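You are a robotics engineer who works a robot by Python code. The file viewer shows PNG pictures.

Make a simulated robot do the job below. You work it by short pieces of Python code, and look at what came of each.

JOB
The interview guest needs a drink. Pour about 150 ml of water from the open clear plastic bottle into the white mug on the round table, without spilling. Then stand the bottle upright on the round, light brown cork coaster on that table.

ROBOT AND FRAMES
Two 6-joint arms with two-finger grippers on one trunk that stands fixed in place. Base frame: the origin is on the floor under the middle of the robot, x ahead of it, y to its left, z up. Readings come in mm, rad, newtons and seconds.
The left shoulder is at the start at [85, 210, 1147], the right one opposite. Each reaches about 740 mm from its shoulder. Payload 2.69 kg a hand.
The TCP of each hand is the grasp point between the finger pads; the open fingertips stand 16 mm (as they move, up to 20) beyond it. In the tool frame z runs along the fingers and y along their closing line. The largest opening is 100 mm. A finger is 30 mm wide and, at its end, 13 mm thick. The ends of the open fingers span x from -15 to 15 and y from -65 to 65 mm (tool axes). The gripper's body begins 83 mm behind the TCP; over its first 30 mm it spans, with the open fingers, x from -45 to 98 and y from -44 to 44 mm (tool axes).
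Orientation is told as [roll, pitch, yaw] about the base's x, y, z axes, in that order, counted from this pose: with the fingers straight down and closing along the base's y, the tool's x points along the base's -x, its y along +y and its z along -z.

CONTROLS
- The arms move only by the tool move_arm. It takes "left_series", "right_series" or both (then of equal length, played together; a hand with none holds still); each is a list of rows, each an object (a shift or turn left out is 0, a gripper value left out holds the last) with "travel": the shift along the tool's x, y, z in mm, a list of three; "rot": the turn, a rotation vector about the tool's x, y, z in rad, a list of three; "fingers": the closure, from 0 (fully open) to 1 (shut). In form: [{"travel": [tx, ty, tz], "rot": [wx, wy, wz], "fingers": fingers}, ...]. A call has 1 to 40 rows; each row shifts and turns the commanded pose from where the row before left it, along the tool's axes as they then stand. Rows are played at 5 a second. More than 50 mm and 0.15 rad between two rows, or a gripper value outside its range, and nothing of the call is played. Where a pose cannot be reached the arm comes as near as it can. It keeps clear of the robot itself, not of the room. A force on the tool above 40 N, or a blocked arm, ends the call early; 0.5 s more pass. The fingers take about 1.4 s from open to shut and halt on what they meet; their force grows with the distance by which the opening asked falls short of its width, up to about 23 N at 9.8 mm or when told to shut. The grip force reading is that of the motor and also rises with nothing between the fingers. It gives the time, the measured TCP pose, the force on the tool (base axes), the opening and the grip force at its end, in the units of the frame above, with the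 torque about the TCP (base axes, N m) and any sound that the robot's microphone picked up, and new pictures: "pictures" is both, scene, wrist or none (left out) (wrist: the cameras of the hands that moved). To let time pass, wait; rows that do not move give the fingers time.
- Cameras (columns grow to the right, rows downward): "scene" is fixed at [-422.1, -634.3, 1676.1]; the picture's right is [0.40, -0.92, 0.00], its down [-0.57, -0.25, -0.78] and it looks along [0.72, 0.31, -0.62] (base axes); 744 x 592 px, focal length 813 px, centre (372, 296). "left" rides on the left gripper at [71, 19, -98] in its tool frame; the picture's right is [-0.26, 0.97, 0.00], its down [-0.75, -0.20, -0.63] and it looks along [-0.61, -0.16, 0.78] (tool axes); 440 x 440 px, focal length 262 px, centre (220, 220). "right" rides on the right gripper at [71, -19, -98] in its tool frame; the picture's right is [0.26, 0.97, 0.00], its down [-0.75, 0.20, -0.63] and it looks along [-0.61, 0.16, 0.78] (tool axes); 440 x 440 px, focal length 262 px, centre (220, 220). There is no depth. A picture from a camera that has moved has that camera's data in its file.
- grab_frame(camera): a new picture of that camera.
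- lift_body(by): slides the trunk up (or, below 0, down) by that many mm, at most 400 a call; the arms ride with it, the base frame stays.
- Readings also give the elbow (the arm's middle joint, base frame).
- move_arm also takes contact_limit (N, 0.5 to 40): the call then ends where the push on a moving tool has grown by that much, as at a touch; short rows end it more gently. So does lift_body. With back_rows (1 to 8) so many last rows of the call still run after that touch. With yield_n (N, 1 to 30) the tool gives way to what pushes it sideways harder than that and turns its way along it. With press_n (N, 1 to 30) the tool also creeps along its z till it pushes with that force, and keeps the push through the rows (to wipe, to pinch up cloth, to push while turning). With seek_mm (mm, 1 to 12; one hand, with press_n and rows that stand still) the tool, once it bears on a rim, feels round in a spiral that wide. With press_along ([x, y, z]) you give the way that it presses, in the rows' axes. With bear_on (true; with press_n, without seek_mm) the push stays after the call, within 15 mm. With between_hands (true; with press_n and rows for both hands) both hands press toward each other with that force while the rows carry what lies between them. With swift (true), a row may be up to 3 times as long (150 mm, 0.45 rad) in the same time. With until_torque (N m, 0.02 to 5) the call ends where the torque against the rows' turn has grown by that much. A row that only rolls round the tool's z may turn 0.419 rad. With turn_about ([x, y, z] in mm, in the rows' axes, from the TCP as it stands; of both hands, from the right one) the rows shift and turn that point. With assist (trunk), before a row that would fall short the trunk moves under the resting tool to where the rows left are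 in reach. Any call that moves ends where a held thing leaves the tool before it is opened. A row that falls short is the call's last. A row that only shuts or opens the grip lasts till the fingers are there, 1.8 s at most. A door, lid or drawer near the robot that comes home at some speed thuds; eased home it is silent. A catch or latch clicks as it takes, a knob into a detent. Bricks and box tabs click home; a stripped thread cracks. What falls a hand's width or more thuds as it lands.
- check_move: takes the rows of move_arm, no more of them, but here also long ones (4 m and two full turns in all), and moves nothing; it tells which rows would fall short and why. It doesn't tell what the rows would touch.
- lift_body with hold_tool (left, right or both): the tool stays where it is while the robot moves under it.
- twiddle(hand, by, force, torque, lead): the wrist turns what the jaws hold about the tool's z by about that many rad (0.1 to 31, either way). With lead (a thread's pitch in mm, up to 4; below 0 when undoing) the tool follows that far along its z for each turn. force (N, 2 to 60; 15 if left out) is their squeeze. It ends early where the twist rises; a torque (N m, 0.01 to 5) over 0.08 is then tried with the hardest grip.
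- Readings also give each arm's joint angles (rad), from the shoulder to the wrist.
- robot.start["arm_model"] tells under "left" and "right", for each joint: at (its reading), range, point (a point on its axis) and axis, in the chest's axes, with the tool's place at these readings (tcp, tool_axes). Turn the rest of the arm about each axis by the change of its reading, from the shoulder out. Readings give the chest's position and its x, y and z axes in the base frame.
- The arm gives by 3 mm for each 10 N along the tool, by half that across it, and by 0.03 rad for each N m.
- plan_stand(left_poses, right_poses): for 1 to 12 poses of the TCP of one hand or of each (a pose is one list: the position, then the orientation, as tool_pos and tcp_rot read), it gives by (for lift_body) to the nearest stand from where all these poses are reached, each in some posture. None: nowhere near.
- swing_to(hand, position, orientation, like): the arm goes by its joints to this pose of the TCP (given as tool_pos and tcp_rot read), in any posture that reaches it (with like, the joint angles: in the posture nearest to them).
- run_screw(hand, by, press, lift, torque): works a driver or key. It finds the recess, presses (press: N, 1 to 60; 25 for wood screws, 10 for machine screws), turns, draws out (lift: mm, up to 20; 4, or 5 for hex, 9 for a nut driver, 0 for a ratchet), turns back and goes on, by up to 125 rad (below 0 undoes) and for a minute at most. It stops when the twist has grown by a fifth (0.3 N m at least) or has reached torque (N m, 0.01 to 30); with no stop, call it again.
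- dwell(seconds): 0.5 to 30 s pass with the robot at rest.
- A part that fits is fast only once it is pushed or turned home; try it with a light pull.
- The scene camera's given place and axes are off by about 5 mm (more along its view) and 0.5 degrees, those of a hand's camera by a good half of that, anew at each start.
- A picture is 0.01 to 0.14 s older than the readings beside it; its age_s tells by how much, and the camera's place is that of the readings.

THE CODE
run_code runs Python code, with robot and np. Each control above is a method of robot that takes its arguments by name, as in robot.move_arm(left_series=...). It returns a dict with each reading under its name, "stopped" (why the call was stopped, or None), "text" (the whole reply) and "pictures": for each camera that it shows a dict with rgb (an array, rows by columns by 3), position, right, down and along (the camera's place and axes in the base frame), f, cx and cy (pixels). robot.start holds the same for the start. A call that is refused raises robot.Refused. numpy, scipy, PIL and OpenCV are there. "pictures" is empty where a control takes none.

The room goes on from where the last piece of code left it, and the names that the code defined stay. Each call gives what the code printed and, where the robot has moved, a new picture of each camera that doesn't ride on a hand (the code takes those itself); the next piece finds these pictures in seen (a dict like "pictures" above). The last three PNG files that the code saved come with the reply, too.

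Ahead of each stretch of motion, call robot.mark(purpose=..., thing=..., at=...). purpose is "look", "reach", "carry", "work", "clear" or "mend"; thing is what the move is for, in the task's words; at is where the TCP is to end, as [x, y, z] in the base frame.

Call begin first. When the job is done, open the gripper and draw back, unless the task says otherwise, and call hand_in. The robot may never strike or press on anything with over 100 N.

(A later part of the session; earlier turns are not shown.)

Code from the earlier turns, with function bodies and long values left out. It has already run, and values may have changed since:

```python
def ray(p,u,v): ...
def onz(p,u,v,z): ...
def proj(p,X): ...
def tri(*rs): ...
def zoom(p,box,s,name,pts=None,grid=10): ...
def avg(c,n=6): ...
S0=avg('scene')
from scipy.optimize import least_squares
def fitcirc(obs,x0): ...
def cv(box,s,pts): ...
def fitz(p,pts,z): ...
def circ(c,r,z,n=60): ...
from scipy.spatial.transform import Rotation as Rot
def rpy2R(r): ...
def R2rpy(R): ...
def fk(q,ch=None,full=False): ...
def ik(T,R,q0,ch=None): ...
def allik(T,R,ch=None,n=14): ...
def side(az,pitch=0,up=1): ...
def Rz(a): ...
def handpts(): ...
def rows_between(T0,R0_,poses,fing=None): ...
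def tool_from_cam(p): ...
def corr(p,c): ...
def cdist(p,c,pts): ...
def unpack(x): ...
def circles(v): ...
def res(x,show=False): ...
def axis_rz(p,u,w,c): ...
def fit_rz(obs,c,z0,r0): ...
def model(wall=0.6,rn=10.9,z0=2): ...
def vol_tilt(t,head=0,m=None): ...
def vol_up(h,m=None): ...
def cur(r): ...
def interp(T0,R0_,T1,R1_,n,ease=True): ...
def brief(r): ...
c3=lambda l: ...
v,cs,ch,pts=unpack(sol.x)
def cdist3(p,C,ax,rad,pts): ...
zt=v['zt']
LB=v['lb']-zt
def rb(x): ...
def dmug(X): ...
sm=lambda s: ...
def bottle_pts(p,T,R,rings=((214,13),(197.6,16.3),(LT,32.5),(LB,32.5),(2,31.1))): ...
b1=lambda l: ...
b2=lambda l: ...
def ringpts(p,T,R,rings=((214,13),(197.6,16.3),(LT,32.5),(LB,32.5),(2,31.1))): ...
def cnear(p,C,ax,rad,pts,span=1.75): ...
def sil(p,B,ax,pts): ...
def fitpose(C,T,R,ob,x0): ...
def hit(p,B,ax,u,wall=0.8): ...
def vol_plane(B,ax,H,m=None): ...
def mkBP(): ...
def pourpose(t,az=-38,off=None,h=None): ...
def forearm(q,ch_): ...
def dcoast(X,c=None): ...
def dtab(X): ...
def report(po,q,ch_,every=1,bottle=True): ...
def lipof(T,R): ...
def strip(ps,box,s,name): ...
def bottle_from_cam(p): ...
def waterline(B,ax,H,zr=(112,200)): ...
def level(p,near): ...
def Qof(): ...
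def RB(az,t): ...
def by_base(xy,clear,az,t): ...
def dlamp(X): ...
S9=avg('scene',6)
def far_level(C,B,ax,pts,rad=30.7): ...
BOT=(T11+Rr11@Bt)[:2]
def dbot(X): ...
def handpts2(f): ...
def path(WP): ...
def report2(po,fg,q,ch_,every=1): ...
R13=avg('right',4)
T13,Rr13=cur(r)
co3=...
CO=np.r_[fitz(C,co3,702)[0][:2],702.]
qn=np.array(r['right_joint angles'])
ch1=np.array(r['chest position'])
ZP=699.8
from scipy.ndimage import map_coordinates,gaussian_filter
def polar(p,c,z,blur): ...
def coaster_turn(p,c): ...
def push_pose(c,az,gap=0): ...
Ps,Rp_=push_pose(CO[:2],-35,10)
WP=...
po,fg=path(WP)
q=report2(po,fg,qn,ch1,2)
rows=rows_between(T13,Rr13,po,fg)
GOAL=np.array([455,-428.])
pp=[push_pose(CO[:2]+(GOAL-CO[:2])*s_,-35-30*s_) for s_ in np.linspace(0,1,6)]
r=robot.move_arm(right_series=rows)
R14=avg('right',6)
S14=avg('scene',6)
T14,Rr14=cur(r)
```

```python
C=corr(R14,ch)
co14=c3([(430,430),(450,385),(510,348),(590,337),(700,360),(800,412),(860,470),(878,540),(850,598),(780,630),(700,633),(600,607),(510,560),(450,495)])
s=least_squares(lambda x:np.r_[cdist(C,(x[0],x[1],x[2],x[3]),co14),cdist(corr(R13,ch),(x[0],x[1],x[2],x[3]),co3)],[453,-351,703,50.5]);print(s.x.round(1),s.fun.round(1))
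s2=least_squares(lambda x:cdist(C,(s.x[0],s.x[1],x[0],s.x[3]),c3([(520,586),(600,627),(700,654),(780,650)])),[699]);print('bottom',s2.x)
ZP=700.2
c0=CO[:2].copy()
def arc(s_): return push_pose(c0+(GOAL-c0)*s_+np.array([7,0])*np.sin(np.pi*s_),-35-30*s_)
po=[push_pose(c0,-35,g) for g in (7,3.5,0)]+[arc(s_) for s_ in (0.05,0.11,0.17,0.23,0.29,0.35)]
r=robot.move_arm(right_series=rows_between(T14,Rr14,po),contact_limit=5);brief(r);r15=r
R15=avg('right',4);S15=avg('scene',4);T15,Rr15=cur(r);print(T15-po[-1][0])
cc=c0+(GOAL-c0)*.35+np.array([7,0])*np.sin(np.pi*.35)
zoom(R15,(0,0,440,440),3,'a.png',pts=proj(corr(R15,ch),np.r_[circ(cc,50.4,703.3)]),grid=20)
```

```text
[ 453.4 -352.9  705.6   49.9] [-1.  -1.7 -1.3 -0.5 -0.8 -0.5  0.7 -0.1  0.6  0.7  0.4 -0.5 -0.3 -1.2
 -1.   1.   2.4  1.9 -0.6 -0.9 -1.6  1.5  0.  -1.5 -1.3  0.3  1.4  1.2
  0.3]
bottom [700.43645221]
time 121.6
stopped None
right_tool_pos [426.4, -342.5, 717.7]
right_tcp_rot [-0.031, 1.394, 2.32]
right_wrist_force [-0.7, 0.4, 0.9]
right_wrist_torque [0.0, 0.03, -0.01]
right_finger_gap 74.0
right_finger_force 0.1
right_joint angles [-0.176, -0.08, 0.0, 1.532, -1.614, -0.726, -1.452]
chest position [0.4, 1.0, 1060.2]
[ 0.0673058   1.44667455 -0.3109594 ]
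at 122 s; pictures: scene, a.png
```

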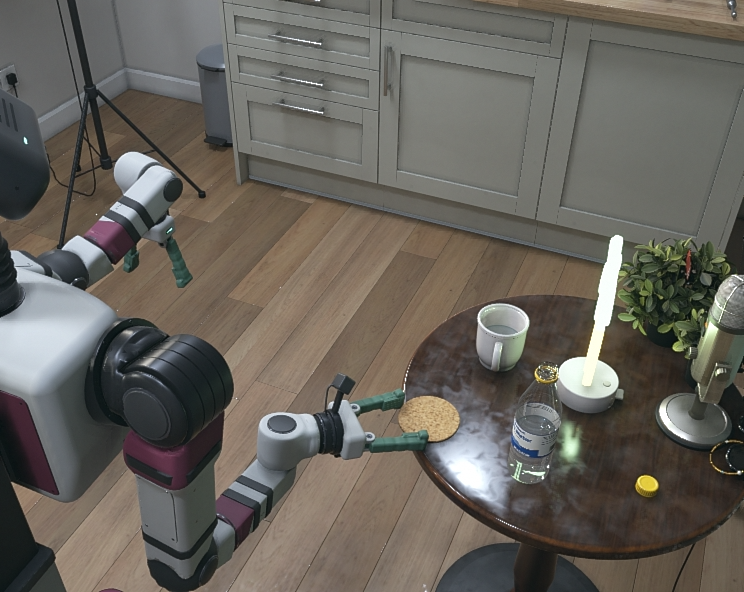

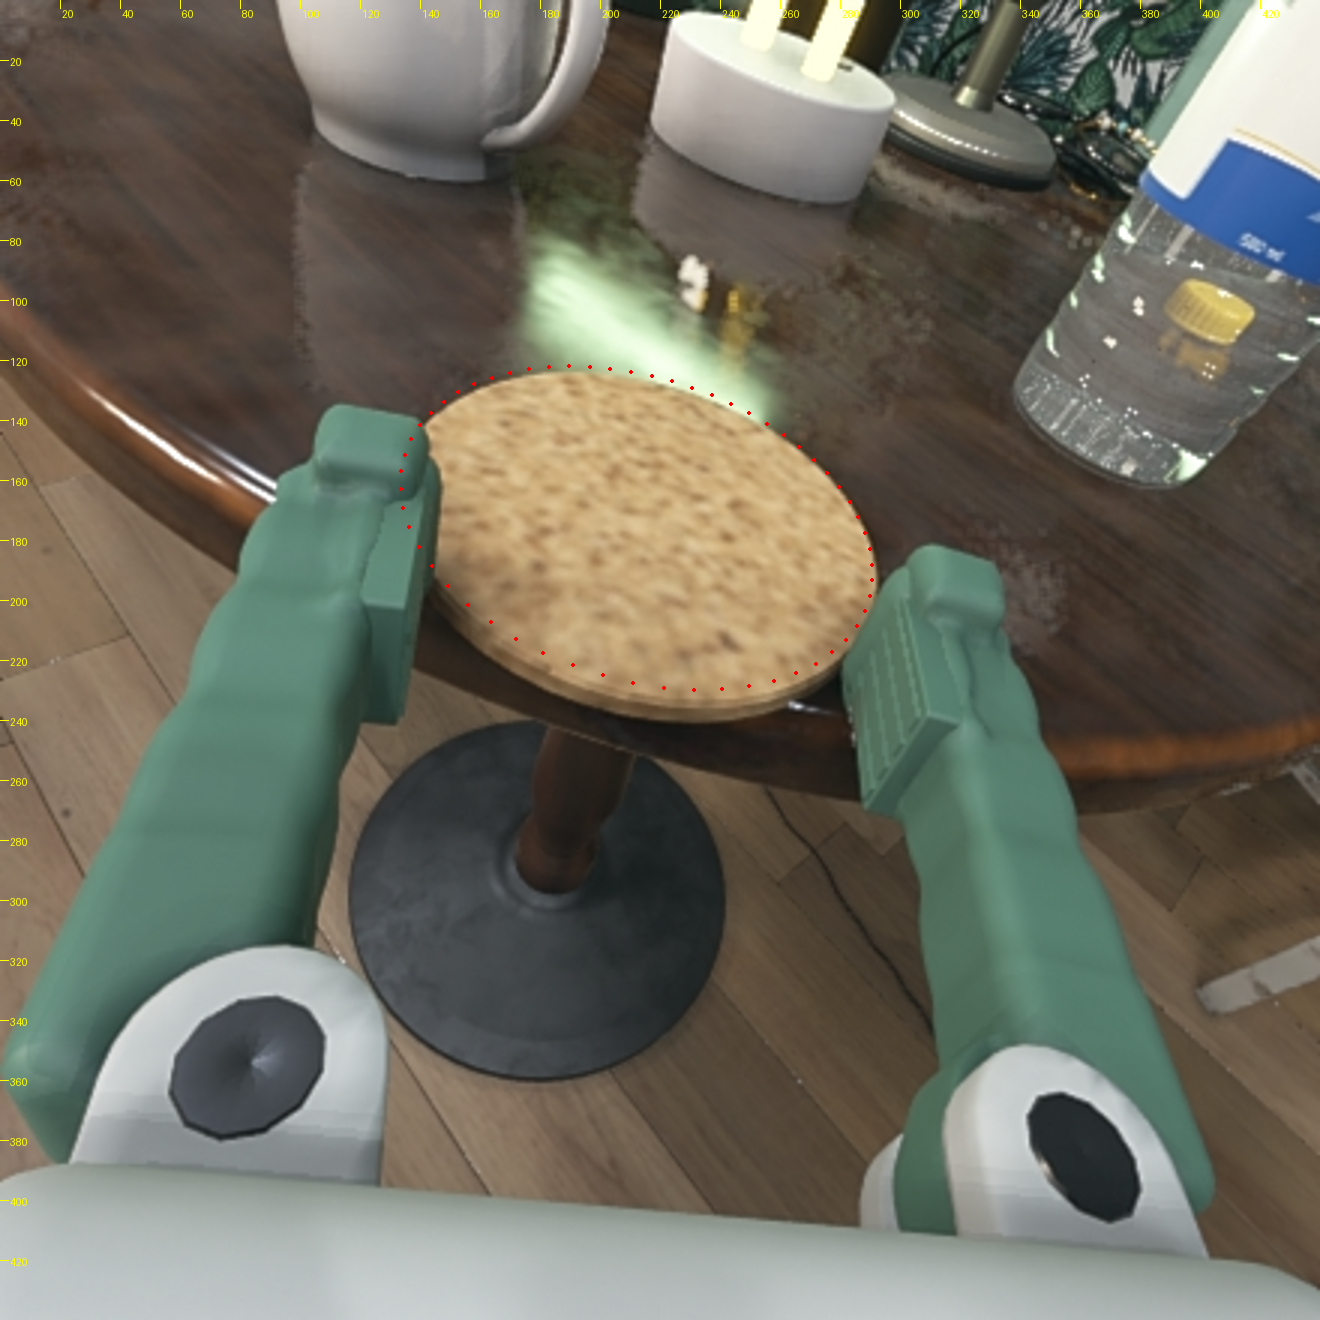

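```python
po=[arc(s_) for s_ in (0.40,0.47,0.55,0.63,0.71,0.79,0.87,0.94,1.0,1.04,1.06)]
r=robot.move_arm(right_series=rows_between(T15,Rr15,po),contact_limit=5);brief(r);r16=r
R16=avg('right',4);S16=avg('scene',6);T16,Rr16=cur(r);print(T16-po[-1][0])
zoom(R16,(0,0,440,440),3,'a.png',pts=proj(corr(R16,ch),np.r_[circ((v['cx'],v['cy']),50.2,705)]),grid=20)
zoom(S16,(400,380,580,500),7,'b.png',pts=proj(corr(S16,cs),circ((v['cx'],v['cy']),50.4,zt+4)))
```

```text
time 124.1
stopped None
right_tool_pos [435.0, -389.5, 717.4]
right_tcp_rot [-0.022, 1.395, 1.953]
right_wrist_force [-0.9, 0.0, -0.3]
right_wrist_torque [-0.03, 0.01, 0.04]
right_finger_gap 74.2
right_finger_force 0.6
right_joint angles [0.073, -0.021, 0.0, 1.292, -1.487, -1.168, -1.412]
chest position [0.5, 1.0, 1060.2]
[ 0.16386207 -1.14744436 -0.6109594 ]
at 124 s; pictures: scene, a.png, b.png
```

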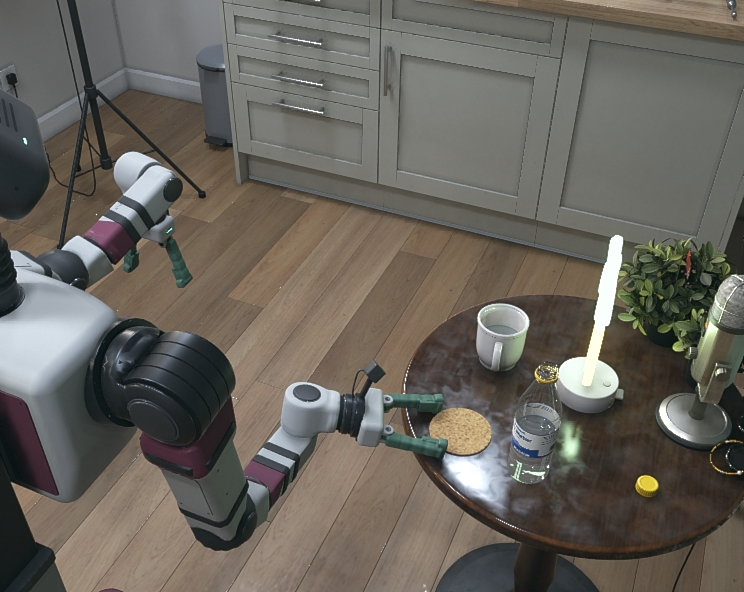

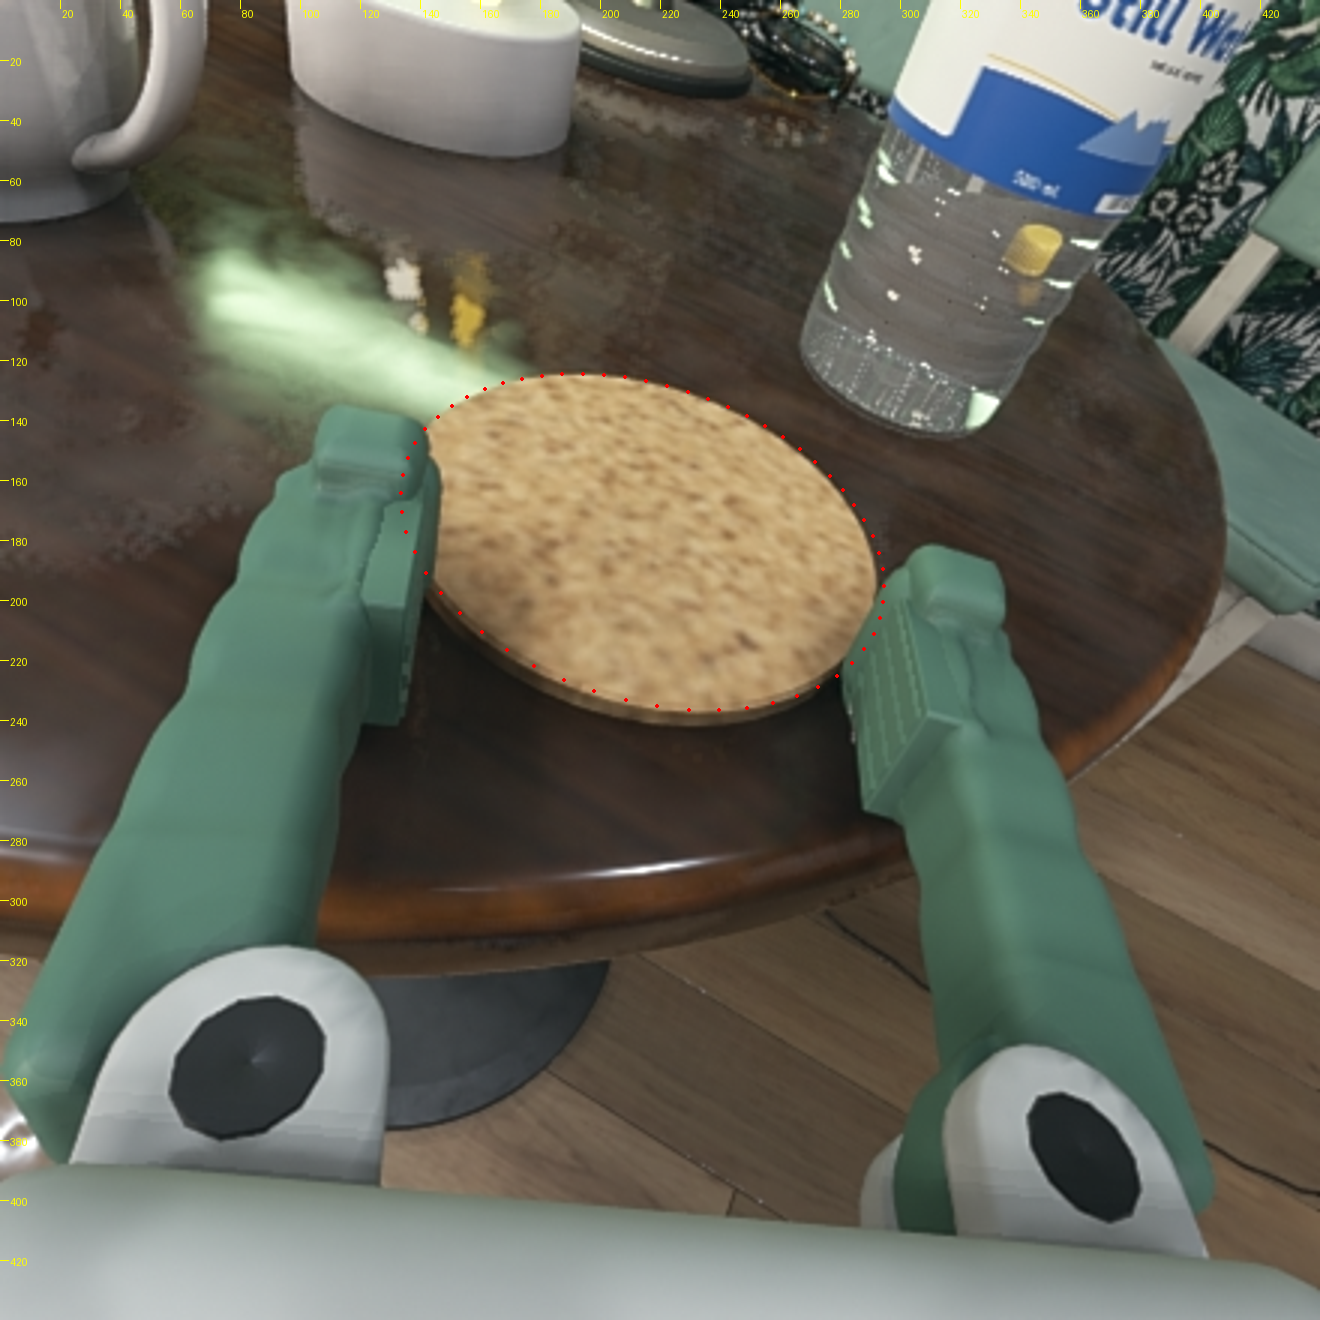

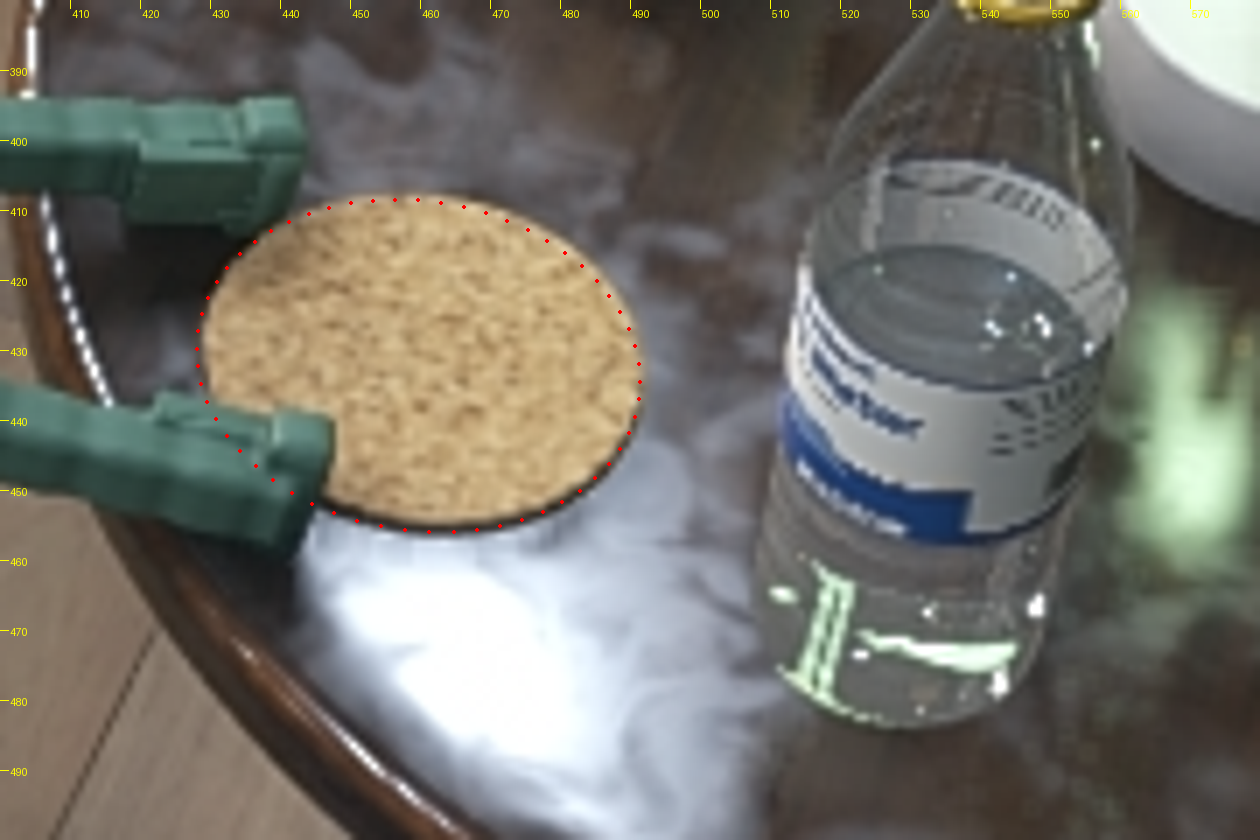

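```python
C=corr(R16,ch);VS=corr(S16,cs)
lb16=c3([(895,125),(940,153),(1000,184),(1060,205),(1110,214)]);ba16=c3([(815,380),(860,418),(915,436),(960,435)])
ls16=c3([(892,100),(912,45),(1175,140),(1215,65)])
def f(x):
    B=np.array([x[0],x[1],x[2]]);ax=np.array([0,0,1.])
    return np.r_[cnear(C,B+ax*LB,ax,31.9,lb16,1.5),cnear(C,B+ax*2,ax,30,ba16,1.5),(sil(C,B,ax,ls16)[:,0]-31.9)*1.5,(x[2]-700.4)/1]
s=least_squares(f,[424,-548,700]);print(s.x.round(1),s.fun.round(1))
BOT=(s.x[:2]+BOT)/2;print(BOT)
co16=cv((400,380),7,[(203,330),(225,260),(300,210),(400,192),(500,207),(590,260),(637,330),(640,400),(600,470),(520,513),(440,523),(360,510),(215,400)])
cfit=fitz(VS,co16,zt+4)[0];print(cfit,coaster_turn(VS,cfit[:2]))
CO=np.array([cfit[0],cfit[1],705.4]);qn=np.array(r16['right_joint angles'])
Rg=side(-62,8);hd=Rg[:,2]*[1,1,0];hd/=np.linalg.norm(hd);h16=Rr16[:,2]*[1,1,0];h16/=np.linalg.norm(h16)
Tg=np.r_[BOT,798.]+hd*1
WP=[(0,T16,Rr16,0.26),(2,T16-h16*9+[0,0,3],Rr16,0.2),(5,T16-h16*12+[-5,-3,32],Rr16,0.03),(10,np.array([398,-455,785.]),Rg,0.03),(13,Tg-hd*56,Rg,0.03),(19,Tg,Rg,0.12)]
po,fg=path(WP);q=report2(po,fg,qn,ch1,1)
rows=rows_between(T16,Rr16,po,fg);print(max(np.linalg.norm(x['travel']) for x in rows),robot.check_move(right_series=rows)['text'])
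report2([(np.r_[CO[:2],803.],Rg)],[.38],q,ch1)
```

```text
[ 424.  -541.1  701. ] [ 0.  -1.  -0.5 -0.5 -0.5  0.3  1.9  1.1 -0.1 -1.6 -0.9  0.  -2.3  0.6]
[ 424.38488234 -544.44213303]
[ 454.  -428.7   50.6] (np.int64(20), np.float64(0.78))
0 [ 434. -385.  718.] 0.24 bot 92 mug 93 tab h/f 1 173 coast h/f 5 209 [ 0.07 -0.03  0.    1.29 -1.5  -1.17 -1.41] 0.0
1 [ 431. -381.  720.] 0.2 bot 96 mug 96 tab h/f 4 177 coast h/f 4 214 [ 0.06 -0.04  0.    1.31 -1.51 -1.17 -1.42] 0.0
2 [ 430. -381.  727.] 0.14 bot 96 mug 96 tab h/f 10 178 coast h/f 5 215 [ 0.05 -0.05  0.    1.35 -1.5  -1.17 -1.45] 0.0
3 [ 428. -381.  739.] 0.07 bot 96 mug 96 tab h/f 22 179 coast h/f 16 216 [ 0.05 -0.06  0.    1.41 -1.49 -1.18 -1.51] 0.0
4 [ 425. -381.  749.] 0.03 bot 97 mug 97 tab h/f 33 182 coast h/f 27 217 [ 0.04 -0.06  0.    1.46 -1.47 -1.18 -1.56] 0.0
5 [ 421. -387.  758.] 0.03 bot 93 mug 98 tab h/f 41 181 coast h/f 34 215 [ 0.02 -0.05  0.    1.51 -1.45 -1.17 -1.6 ] 0.0
6 [ 414. -401.  765.] 0.03 bot 82 mug 98 tab h/f 49 176 coast h/f 42 208 [-0.02 -0.02  0.    1.58 -1.41 -1.14 -1.64] 0.0
7 [ 406. -419.  773.] 0.03 bot 69 mug 99 tab h/f 52 168 coast h/f 50 197 [-0.05  0.04  0.    1.64 -1.35 -1.11 -1.66] 0.0
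8 [ 400. -438.  779.] 0.03 bot 55 mug 102 tab h/f 52 159 coast h/f 56 187 [-0.08  0.11  0.    1.68 -1.29 -1.09 -1.68] 0.0
9 [ 398. -455.  785.] 0.03 bot 45 mug 104 tab h/f 54 151 coast h/f 62 178 [-0.1   0.17  0.    1.7  -1.22 -1.09 -1.69] 0.0
10 [ 398. -470.  791.] 0.03 bot 37 mug 104 tab h/f 59 144 coast h/f 60 170 [-0.09  0.22  0.    1.71 -1.17 -1.1  -1.7 ] 0.0
11 [ 398. -484.  796.] 0.03 bot 31 mug 107 tab h/f 64 138 coast h/f 60 162 [-0.09  0.27  0.    1.72 -1.11 -1.11 -1.7 ] 0.0
12 [ 399. -496.  798.] 0.03 bot 28 mug 109 tab h/f 66 132 coast h/f 60 156 [-0.09  0.32  0.    1.71 -1.07 -1.11 -1.69] 0.0
13 [ 401. -507.  798.] 0.04 bot 19 mug 111 tab h/f 66 124 coast h/f 60 149 [-0.09  0.36  0.    1.69 -1.04 -1.11 -1.67] 0.0
14 [ 406. -518.  798.] 0.05 bot 13 mug 112 tab h/f 66 116 coast h/f 60 140 [-0.07  0.39  0.    1.66 -1.02 -1.1  -1.65] 0.0
15 [ 412. -529.  798.] 0.07 bot 11 mug 110 tab h/f 66 107 coast h/f 60 130 [-0.06  0.43  0.    1.62 -0.99 -1.09 -1.64] 0.0
16 [ 418. -537.  798.] 0.1 bot 12 mug 107 tab h/f 66 100 coast h/f 60 122 [-0.04  0.45  0.    1.58 -0.97 -1.08 -1.62] 0.0
17 [ 423. -543.  798.] 0.11 bot 12 mug 106 tab h/f 66 95 coast h/f 60 117 [-0.02  0.47  0.    1.56 -0.96 -1.07 -1.61] 0.0
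18 [ 425. -545.  798.] 0.12 bot 13 mug 105 tab h/f 66 93 coast h/f 60 114 [-0.01  0.47  0.    1.54 -0.96 -1.07 -1.61] 0.0
21.23042205881368 every row is in reach
0 [ 454. -429.  803.] 0.38 bot 45 mug 67 tab h/f 71 146 coast h/f 75 175 [ 0.1   0.11  0.    1.58 -1.25 -1.14 -1.76] 0.0
at 124 s; pictures: scene
```

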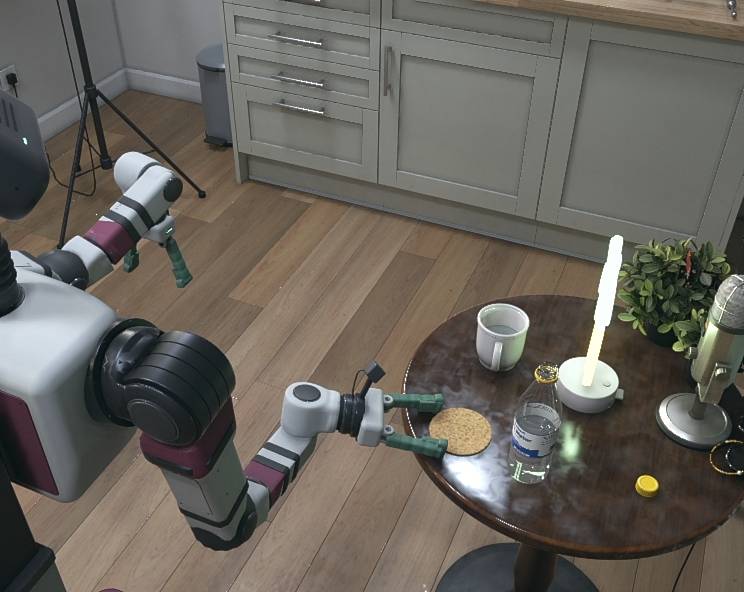

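```python
BOT=np.array([424,-546.5]);Tg=np.r_[BOT,798.]+hd*0.5
WP=[(0,T16,Rr16,0.26),(2,T16-h16*9+[0,0,3],Rr16,0.2),(5,T16-h16*12+[-5,-3,32],Rr16,0.03),(10,np.array([398,-455,785.]),Rg,0.03),(13,Tg-hd*56,Rg,0.03),(19,Tg,Rg,0.12)]
po,fg=path(WP);rows=rows_between(T16,Rr16,po,fg)+[{'fingers':0.28},{'fingers':0.37},{'fingers':0.6},{},{},{}]
robot.mark(purpose='reach',thing='open clear plastic bottle',at=Tg.tolist())
r=robot.move_arm(right_series=rows);brief(r);print(r['right_mean force']);r17=r
R17=avg('right',4);S17=avg('scene',4);T17,Rr17=cur(r)
zoom(R17,(0,0,440,440),3,'a.png',grid=20)
zoom(S17,(400,350,580,500),7,'b.png')
```

```text
time 130.2
stopped None
right_tool_pos [424.6, -548.2, 798.2]
right_tcp_rot [0.046, 1.432, 2.102]
right_wrist_force [0.1, -1.1, 0.1]
right_wrist_torque [-0.1, 0.01, 0.01]
right_finger_gap 57.5
right_finger_force 22.8
right_joint angles [-0.012, 0.476, 0.0, 1.546, -0.955, -1.07, -1.614]
chest position [0.4, 0.7, 1060.2]
[-0.03, 0.01, 0.14]
at 130 s; pictures: scene, a.png, b.png
```

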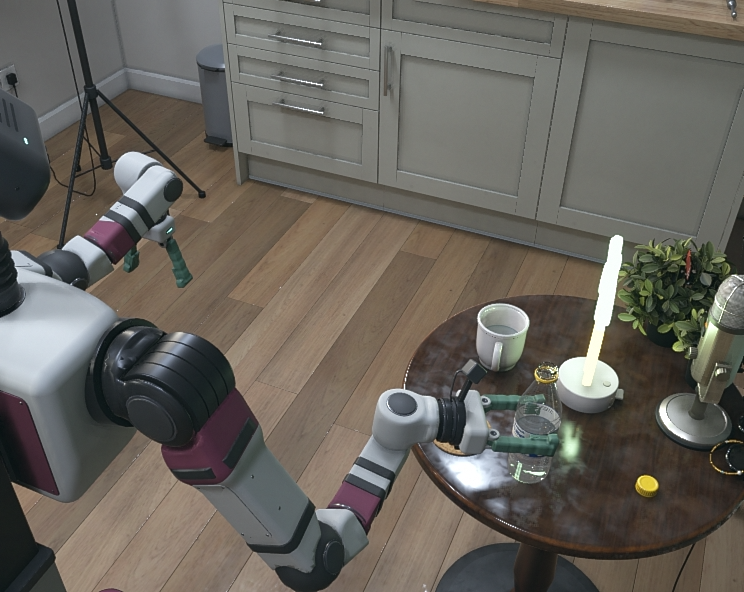

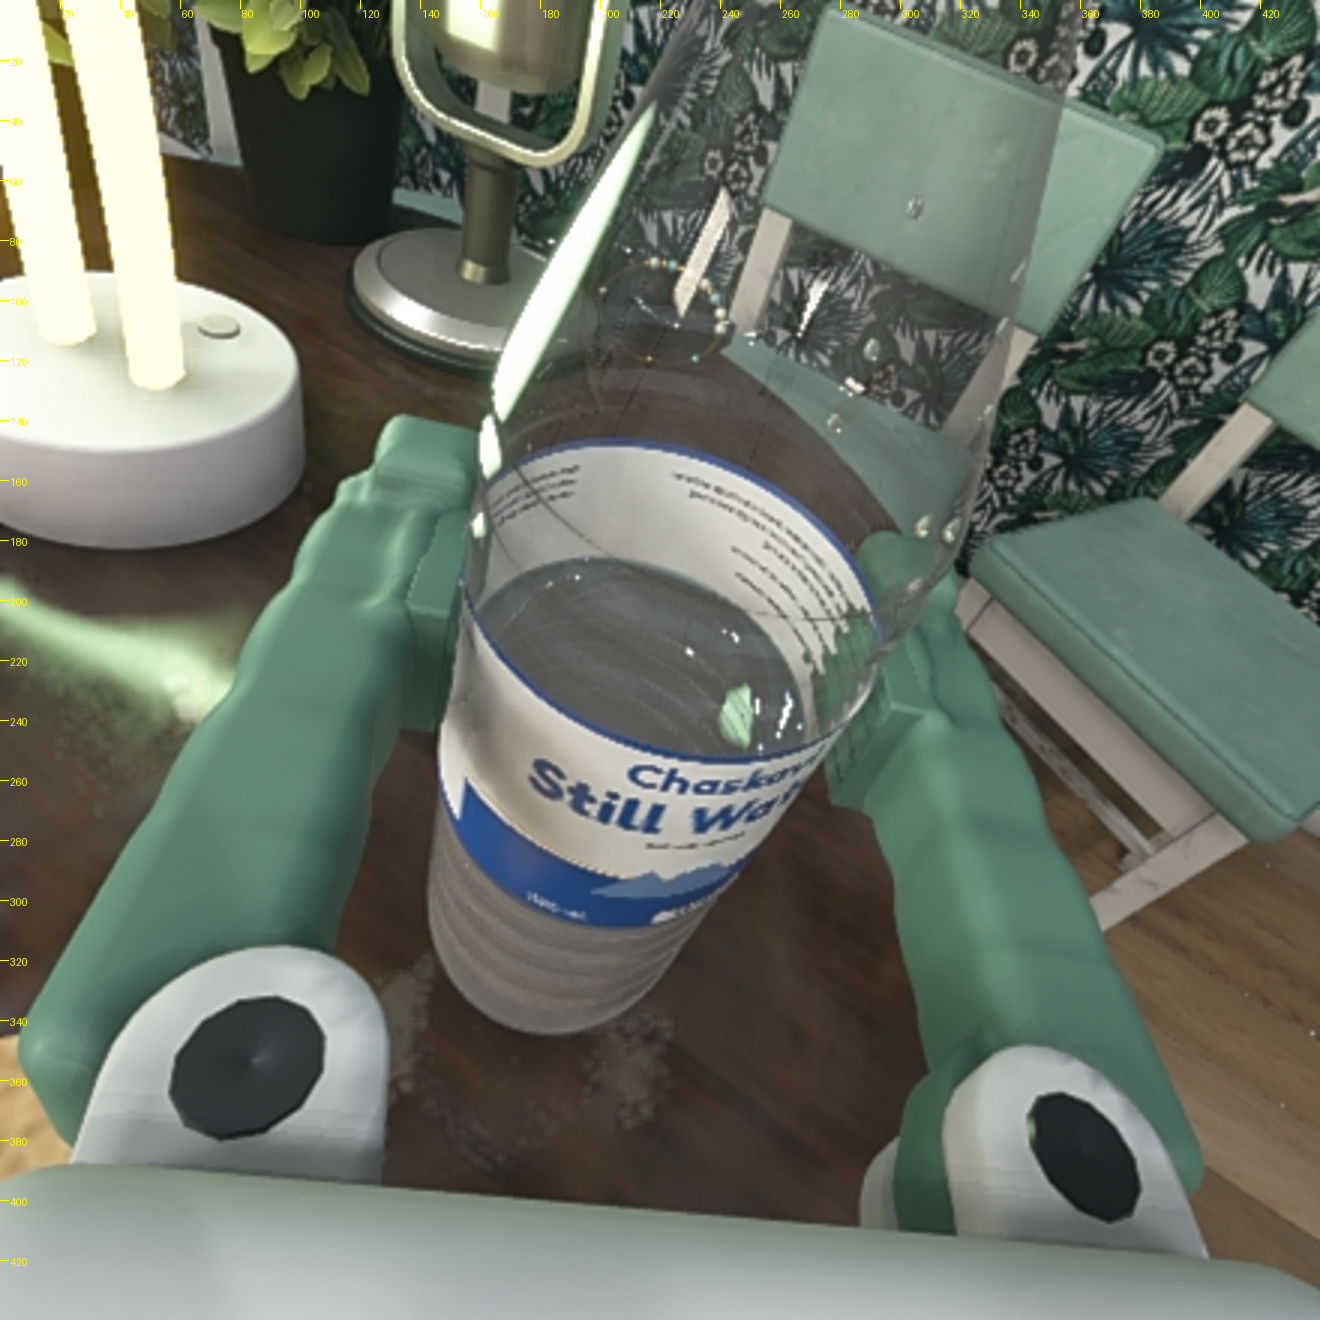

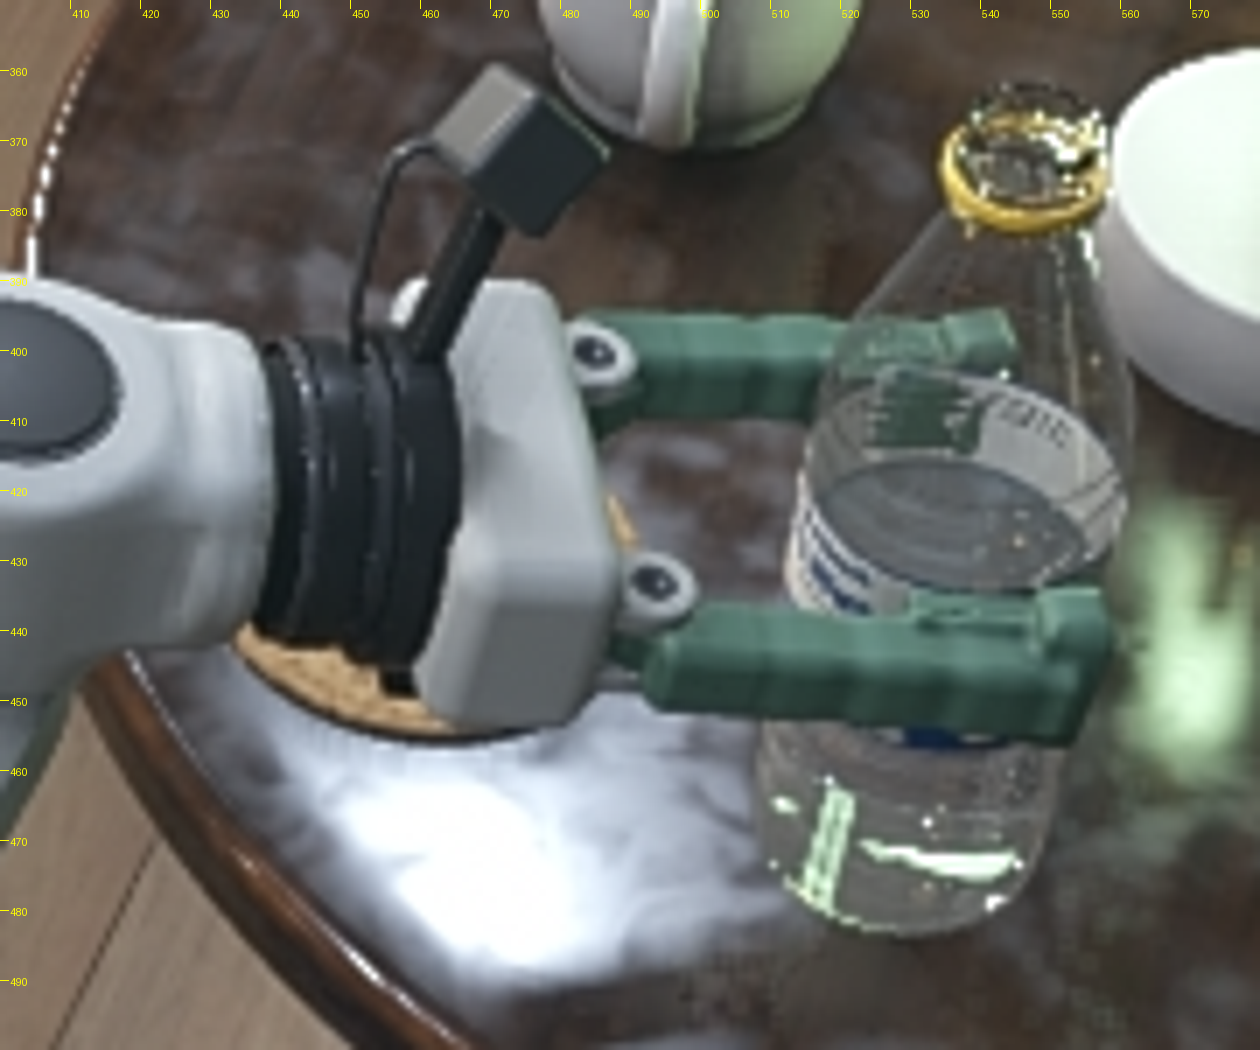

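```python
PL=np.array([453.,-428.7]);robot.mark(purpose='carry',thing='open clear plastic bottle to the cork coaster',at=[PL[0],PL[1],803.2])
po=interp(T17,Rr17,T17+[1,4,19],Rr17,5)
r=robot.move_arm(right_series=rows_between(T17,Rr17,po)+[{},{},{}]);brief(r);print(r['right_mean force']);r18=r
R18=avg('right',4);S18=avg('scene',4);T18,Rr18=cur(r)
strip([R17,R18],(120,110,340,370),3,'a.png')
```

```text
time 131.9
stopped None
right_tool_pos [425.3, -543.0, 818.0]
right_tcp_rot [0.031, 1.428, 2.087]
right_wrist_force [0.7, 0.2, -2.9]
right_wrist_torque [0.03, 0.01, -0.01]
right_finger_gap 57.5
right_finger_force 23.0
right_joint angles [-0.003, 0.485, 0.0, 1.627, -0.906, -1.122, -1.695]
chest position [0.4, -0.8, 1059.3]
[0.0, -0.09, -2.72]
at 132 s; pictures: scene, a.png
```

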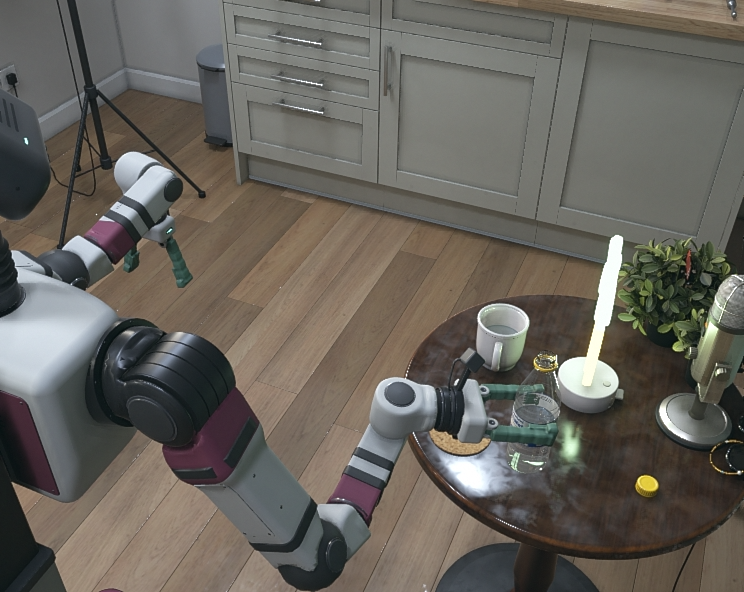

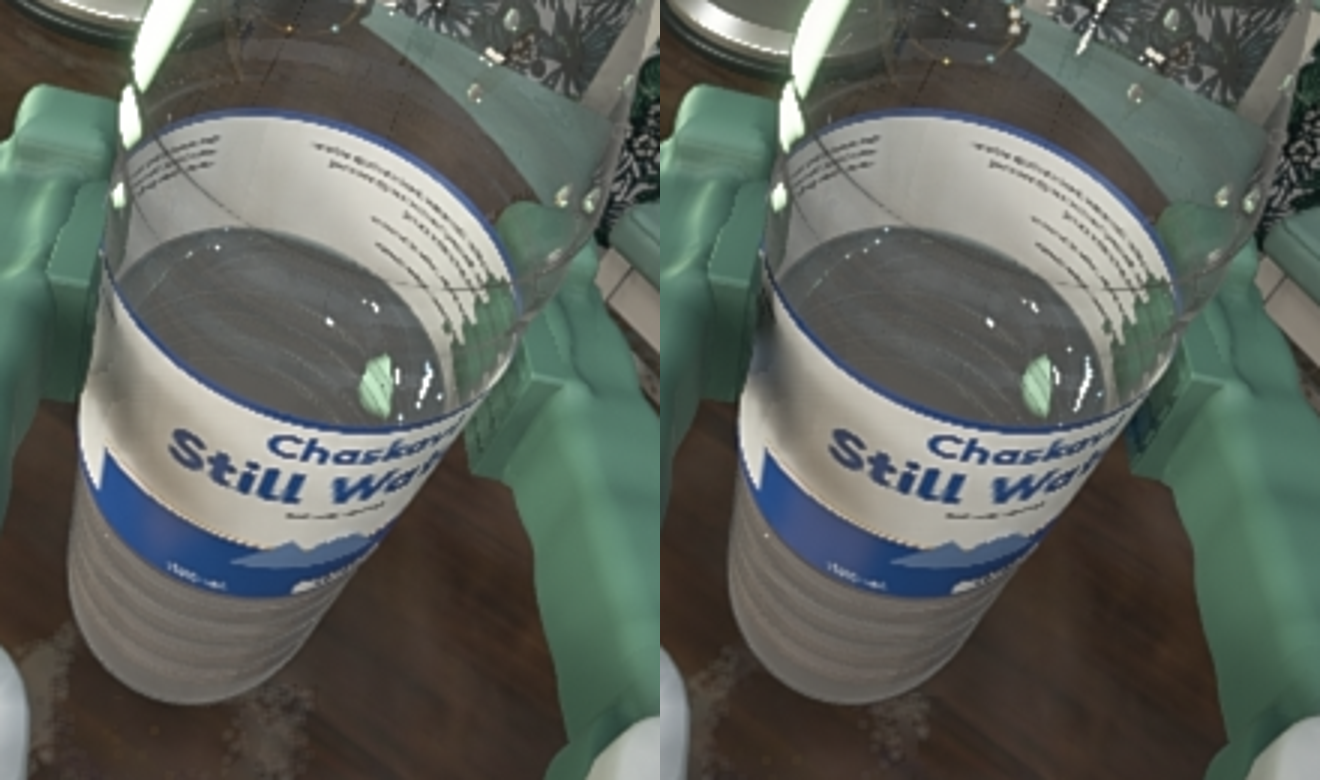

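```python
Tq=np.array([454.,-429.7,808.]);po=[]
for i in range(1,12):
    s_=0.5-0.5*np.cos(np.pi*min(i/10,1));z=np.interp(i,[0,2,7,9,11],[818,821,821,815,808])
    po.append((np.r_[T18[:2]+(Tq[:2]-T18[:2])*s_,z],Rr17))
r=robot.move_arm(right_series=rows_between(T18,Rr18,po));brief(r)
T19,Rr19=cur(r);Sa=robot.grab_frame(camera='scene')['pictures']['scene']
if not r['stopped']:
    r=robot.move_arm(right_series=[{'travel':(Rr19.T@np.array([0,0,-1.5])).tolist()} for i in range(6)],contact_limit=4);brief(r)
    d=robot.dwell(seconds=0.6);print(d['right_mean force'],d['right_tool_pos'])
R20=avg('right',4);S20=avg('scene',4);T20,Rr20=cur(d)
zoom(R20,(0,0,440,440),3,'a.png',grid=20)
zoom(S20,(380,320,540,480),7,'b.png')
```

```text
time 134.6
stopped None
right_tool_pos [453.8, -430.7, 806.9]
right_tcp_rot [0.059, 1.434, 2.12]
right_wrist_force [0.6, -0.2, -3.0]
right_wrist_torque [-0.01, 0.01, 0.0]
right_finger_gap 57.5
right_finger_force 23.2
right_joint angles [0.099, 0.115, 0.0, 1.6, -1.246, -1.14, -1.78]
chest position [0.4, -0.6, 1059.3]
time 135.9
stopped stopped in row 4 (right hand): the force on the tool changed by as much as was asked; the commanded pose now lies on the row's line, as far along as the tool got
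right_tool_pos [453.3, -430.0, 805.9]
right_tcp_rot [0.059, 1.434, 2.12]
right_wrist_force [0.6, 0.5, -2.2]
right_wrist_torque [-0.01, 0.01, 0.02]
right_finger_gap 57.5
right_finger_force 22.6
right_joint angles [0.099, 0.113, 0.0, 1.59, -1.251, -1.136, -1.772]
chest position [0.2, -0.5, 1059.2]
[-0.33, 0.06, -2.31] [453.5, -430.0, 805.9]
at 136 s; pictures: scene, a.png, b.png
```

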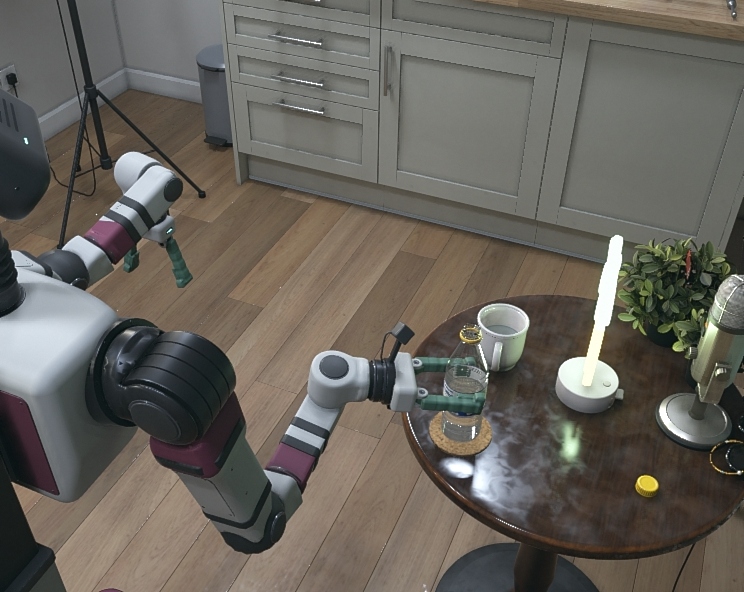

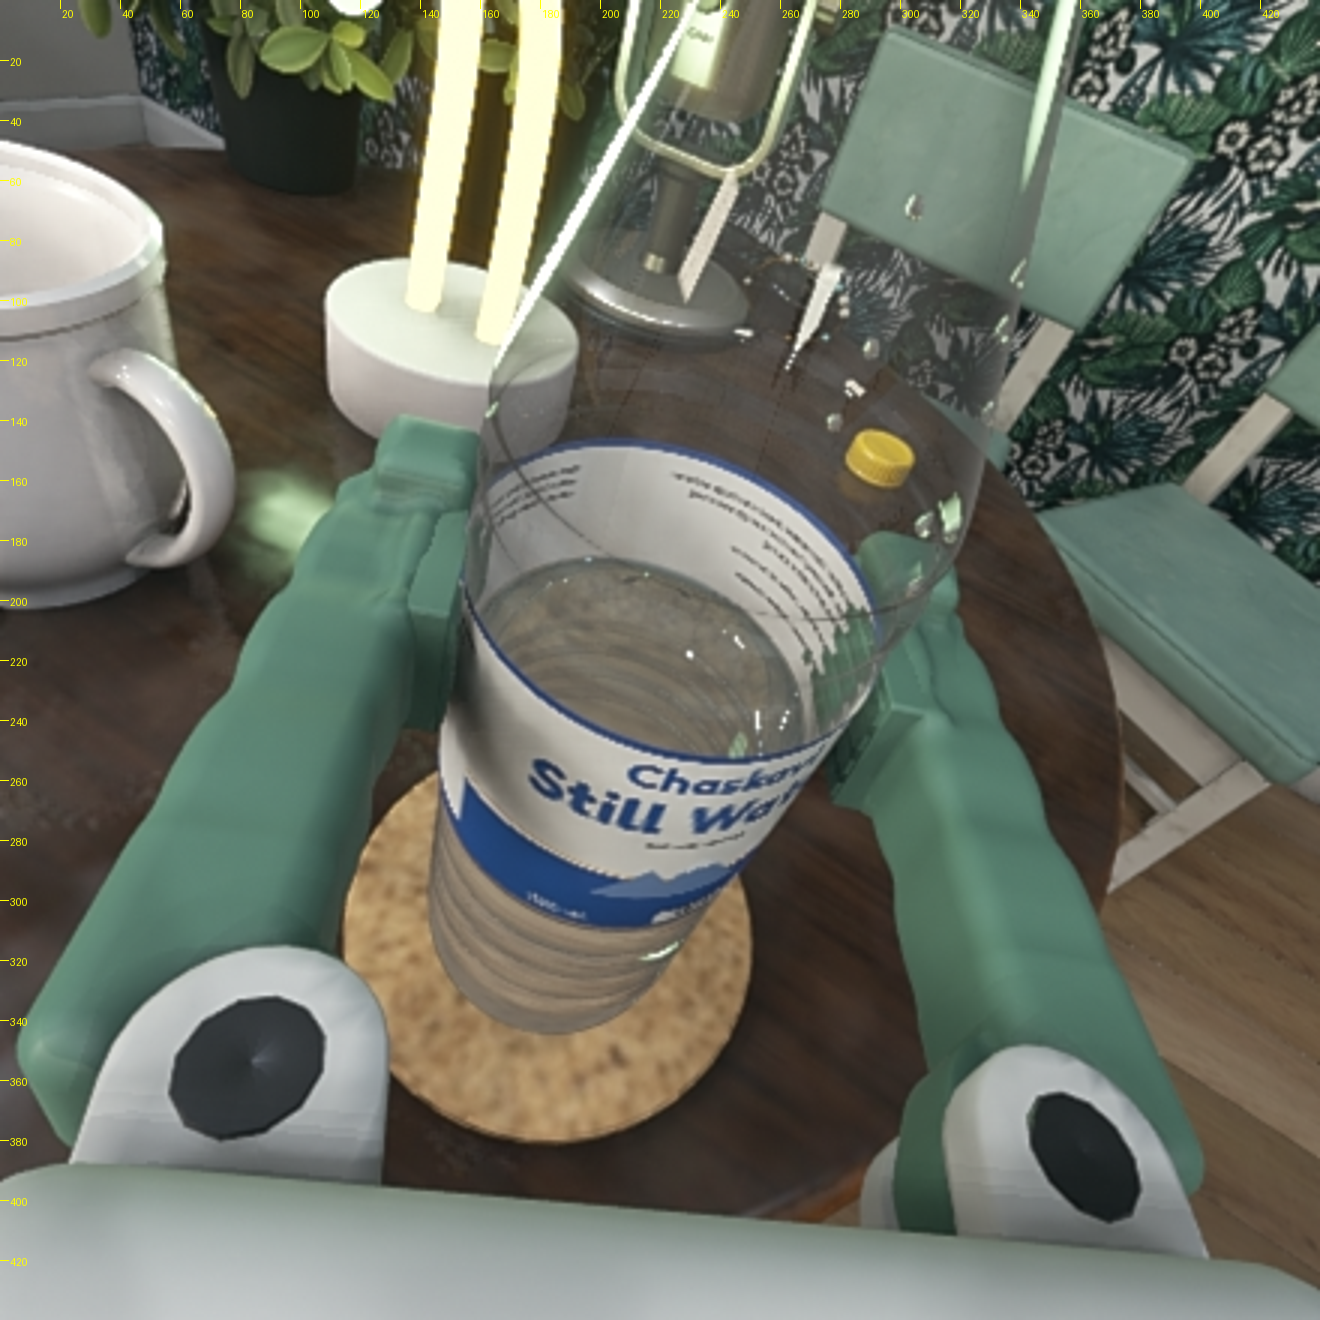

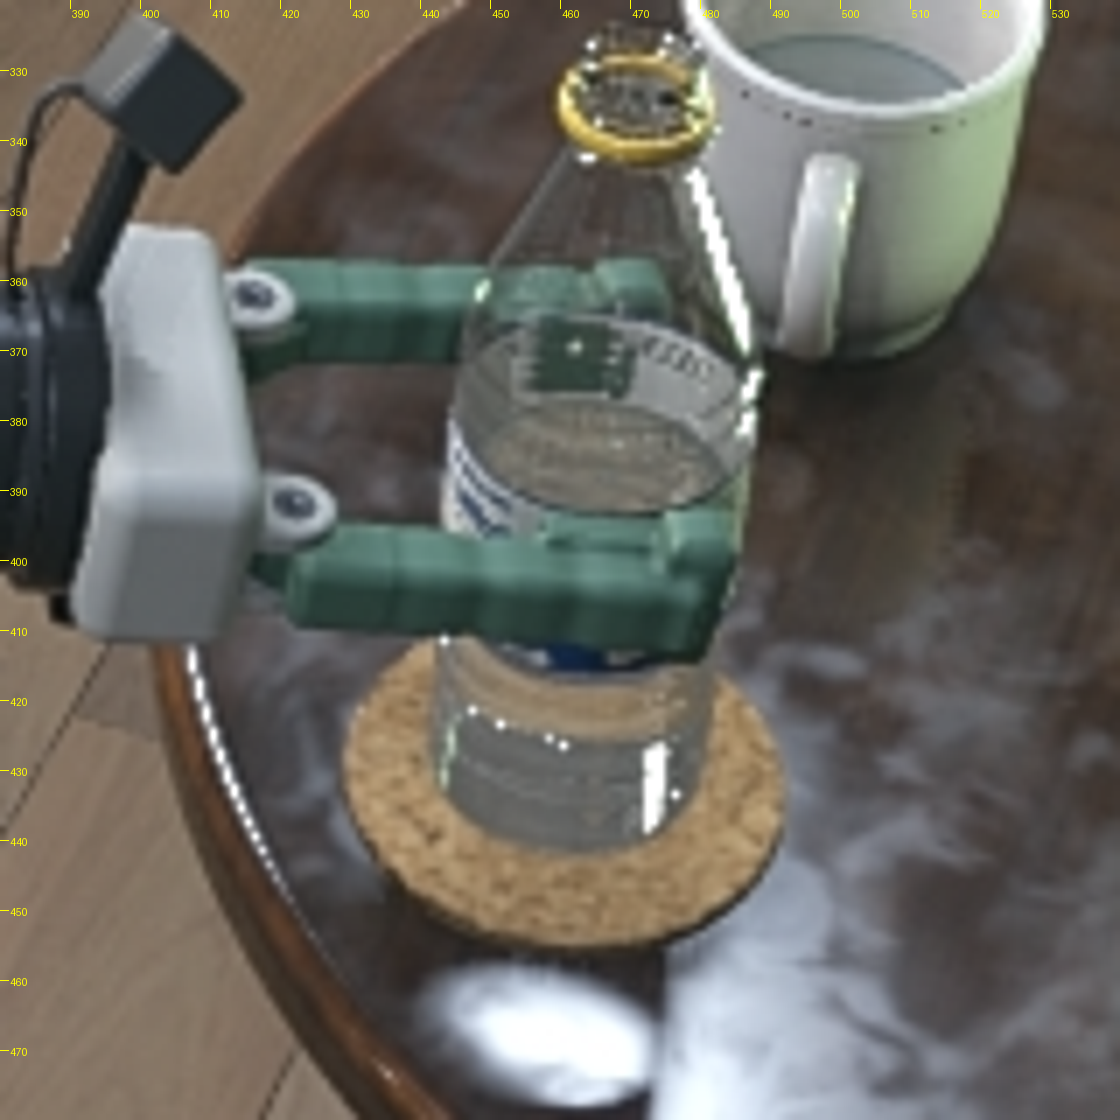

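```python
r=robot.move_arm(right_series=[{'travel':(Rr20.T@np.array([0,0,-2.0])).tolist()},{},{},{}]);print(r['right_mean force'],r['right_tool_pos'],r['stopped'])
T21,Rr21=cur(r);BOT=PL.copy();qn=np.array(r['right_joint angles'])
for azE,Tend in ((-50,[385,-365,850]),(-42,[365,-375,850]),(-35,[350,-385,850])):
    WP=[(0,T21,Rr21,0.03),(5,T21-hd*55+[0,0,8],side(-59,8),0.0),(11,np.array(Tend,float),side(azE,8),0.0)]
    po,fg=path(WP);rows=rows_between(T21,Rr21,po,fg);txt=robot.check_move(right_series=rows)['text'];print(azE,txt[:120])
    if 'every row' in txt: break
report2(po,fg,qn,ch1,2)
ok=r['right_mean force'][2]>-1.2 and 'every row' in txt
if ok:
    robot.mark(purpose='clear',thing='open clear plastic bottle on the cork coaster',at=list(map(float,Tend)))
    r=robot.move_arm(right_series=[{'fingers':0.03}]+rows);brief(r)
    R22=avg('right',6);S22=avg('scene',8)
    zoom(R22,(0,0,440,440),3,'a.png',grid=20)
    zoom(S22,(380,270,700,530),4,'b.png',grid=20)
```

```text
[0.72, 0.01, 2.44] [453.1, -430.2, 805.8] None
-50 right hand would fall short: row 10, 11 (row 10: the arm would meet the robot's body; short by 6.0 mm and 0.017 rad; ano
-42 every row is in reach
0 [ 452. -425.  806.] 0.03 bot 17 mug 60 tab h/f 74 151 coast h/f 79 180 [ 0.09  0.1   0.    1.61 -1.26 -1.13 -1.78] 0.0
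2 [ 441. -400.  809.] 0.01 bot 15 mug 82 tab h/f 84 177 coast h/f 86 207 [ 0.05  0.01  0.    1.67 -1.33 -1.11 -1.82] 0.0
4 [ 427. -382.  814.] 0.0 bot 27 mug 107 tab h/f 98 200 coast h/f 92 230 [-0.01 -0.07  0.    1.76 -1.37 -1.06 -1.86] 0.0
6 [ 405. -378.  825.] 0.0 bot 33 mug 133 tab h/f 109 223 coast h/f 104 249 [-0.12 -0.11  0.    1.93 -1.31 -0.94 -1.98] 0.0
8 [ 378. -376.  842.] 0.0 bot 49 mug 167 tab h/f 126 253 coast h/f 123 277 [-0.26 -0.14  0.    2.14 -1.14 -0.79 -2.19] 0.0
10 [ 365. -375.  850.] 0.0 bot 59 mug 184 tab h/f 134 269 coast h/f 133 292 [-0.32 -0.14  0.    2.24 -1.02 -0.73 -2.32] 0.0
time 141.3
stopped None
right_tool_pos [365.7, -374.5, 847.8]
right_tcp_rot [-0.038, 1.43, 2.371]
right_wrist_force [-0.3, 0.1, 0.8]
right_wrist_torque [0.02, 0.0, 0.02]
right_finger_gap 97.1
right_finger_force 0.1
right_joint angles [-0.319, -0.152, 0.0, 2.232, -1.023, -0.73, -2.314]
chest position [-1.2, -0.7, 1059.8]
at 141 s; pictures: scene, a.png, b.png
```

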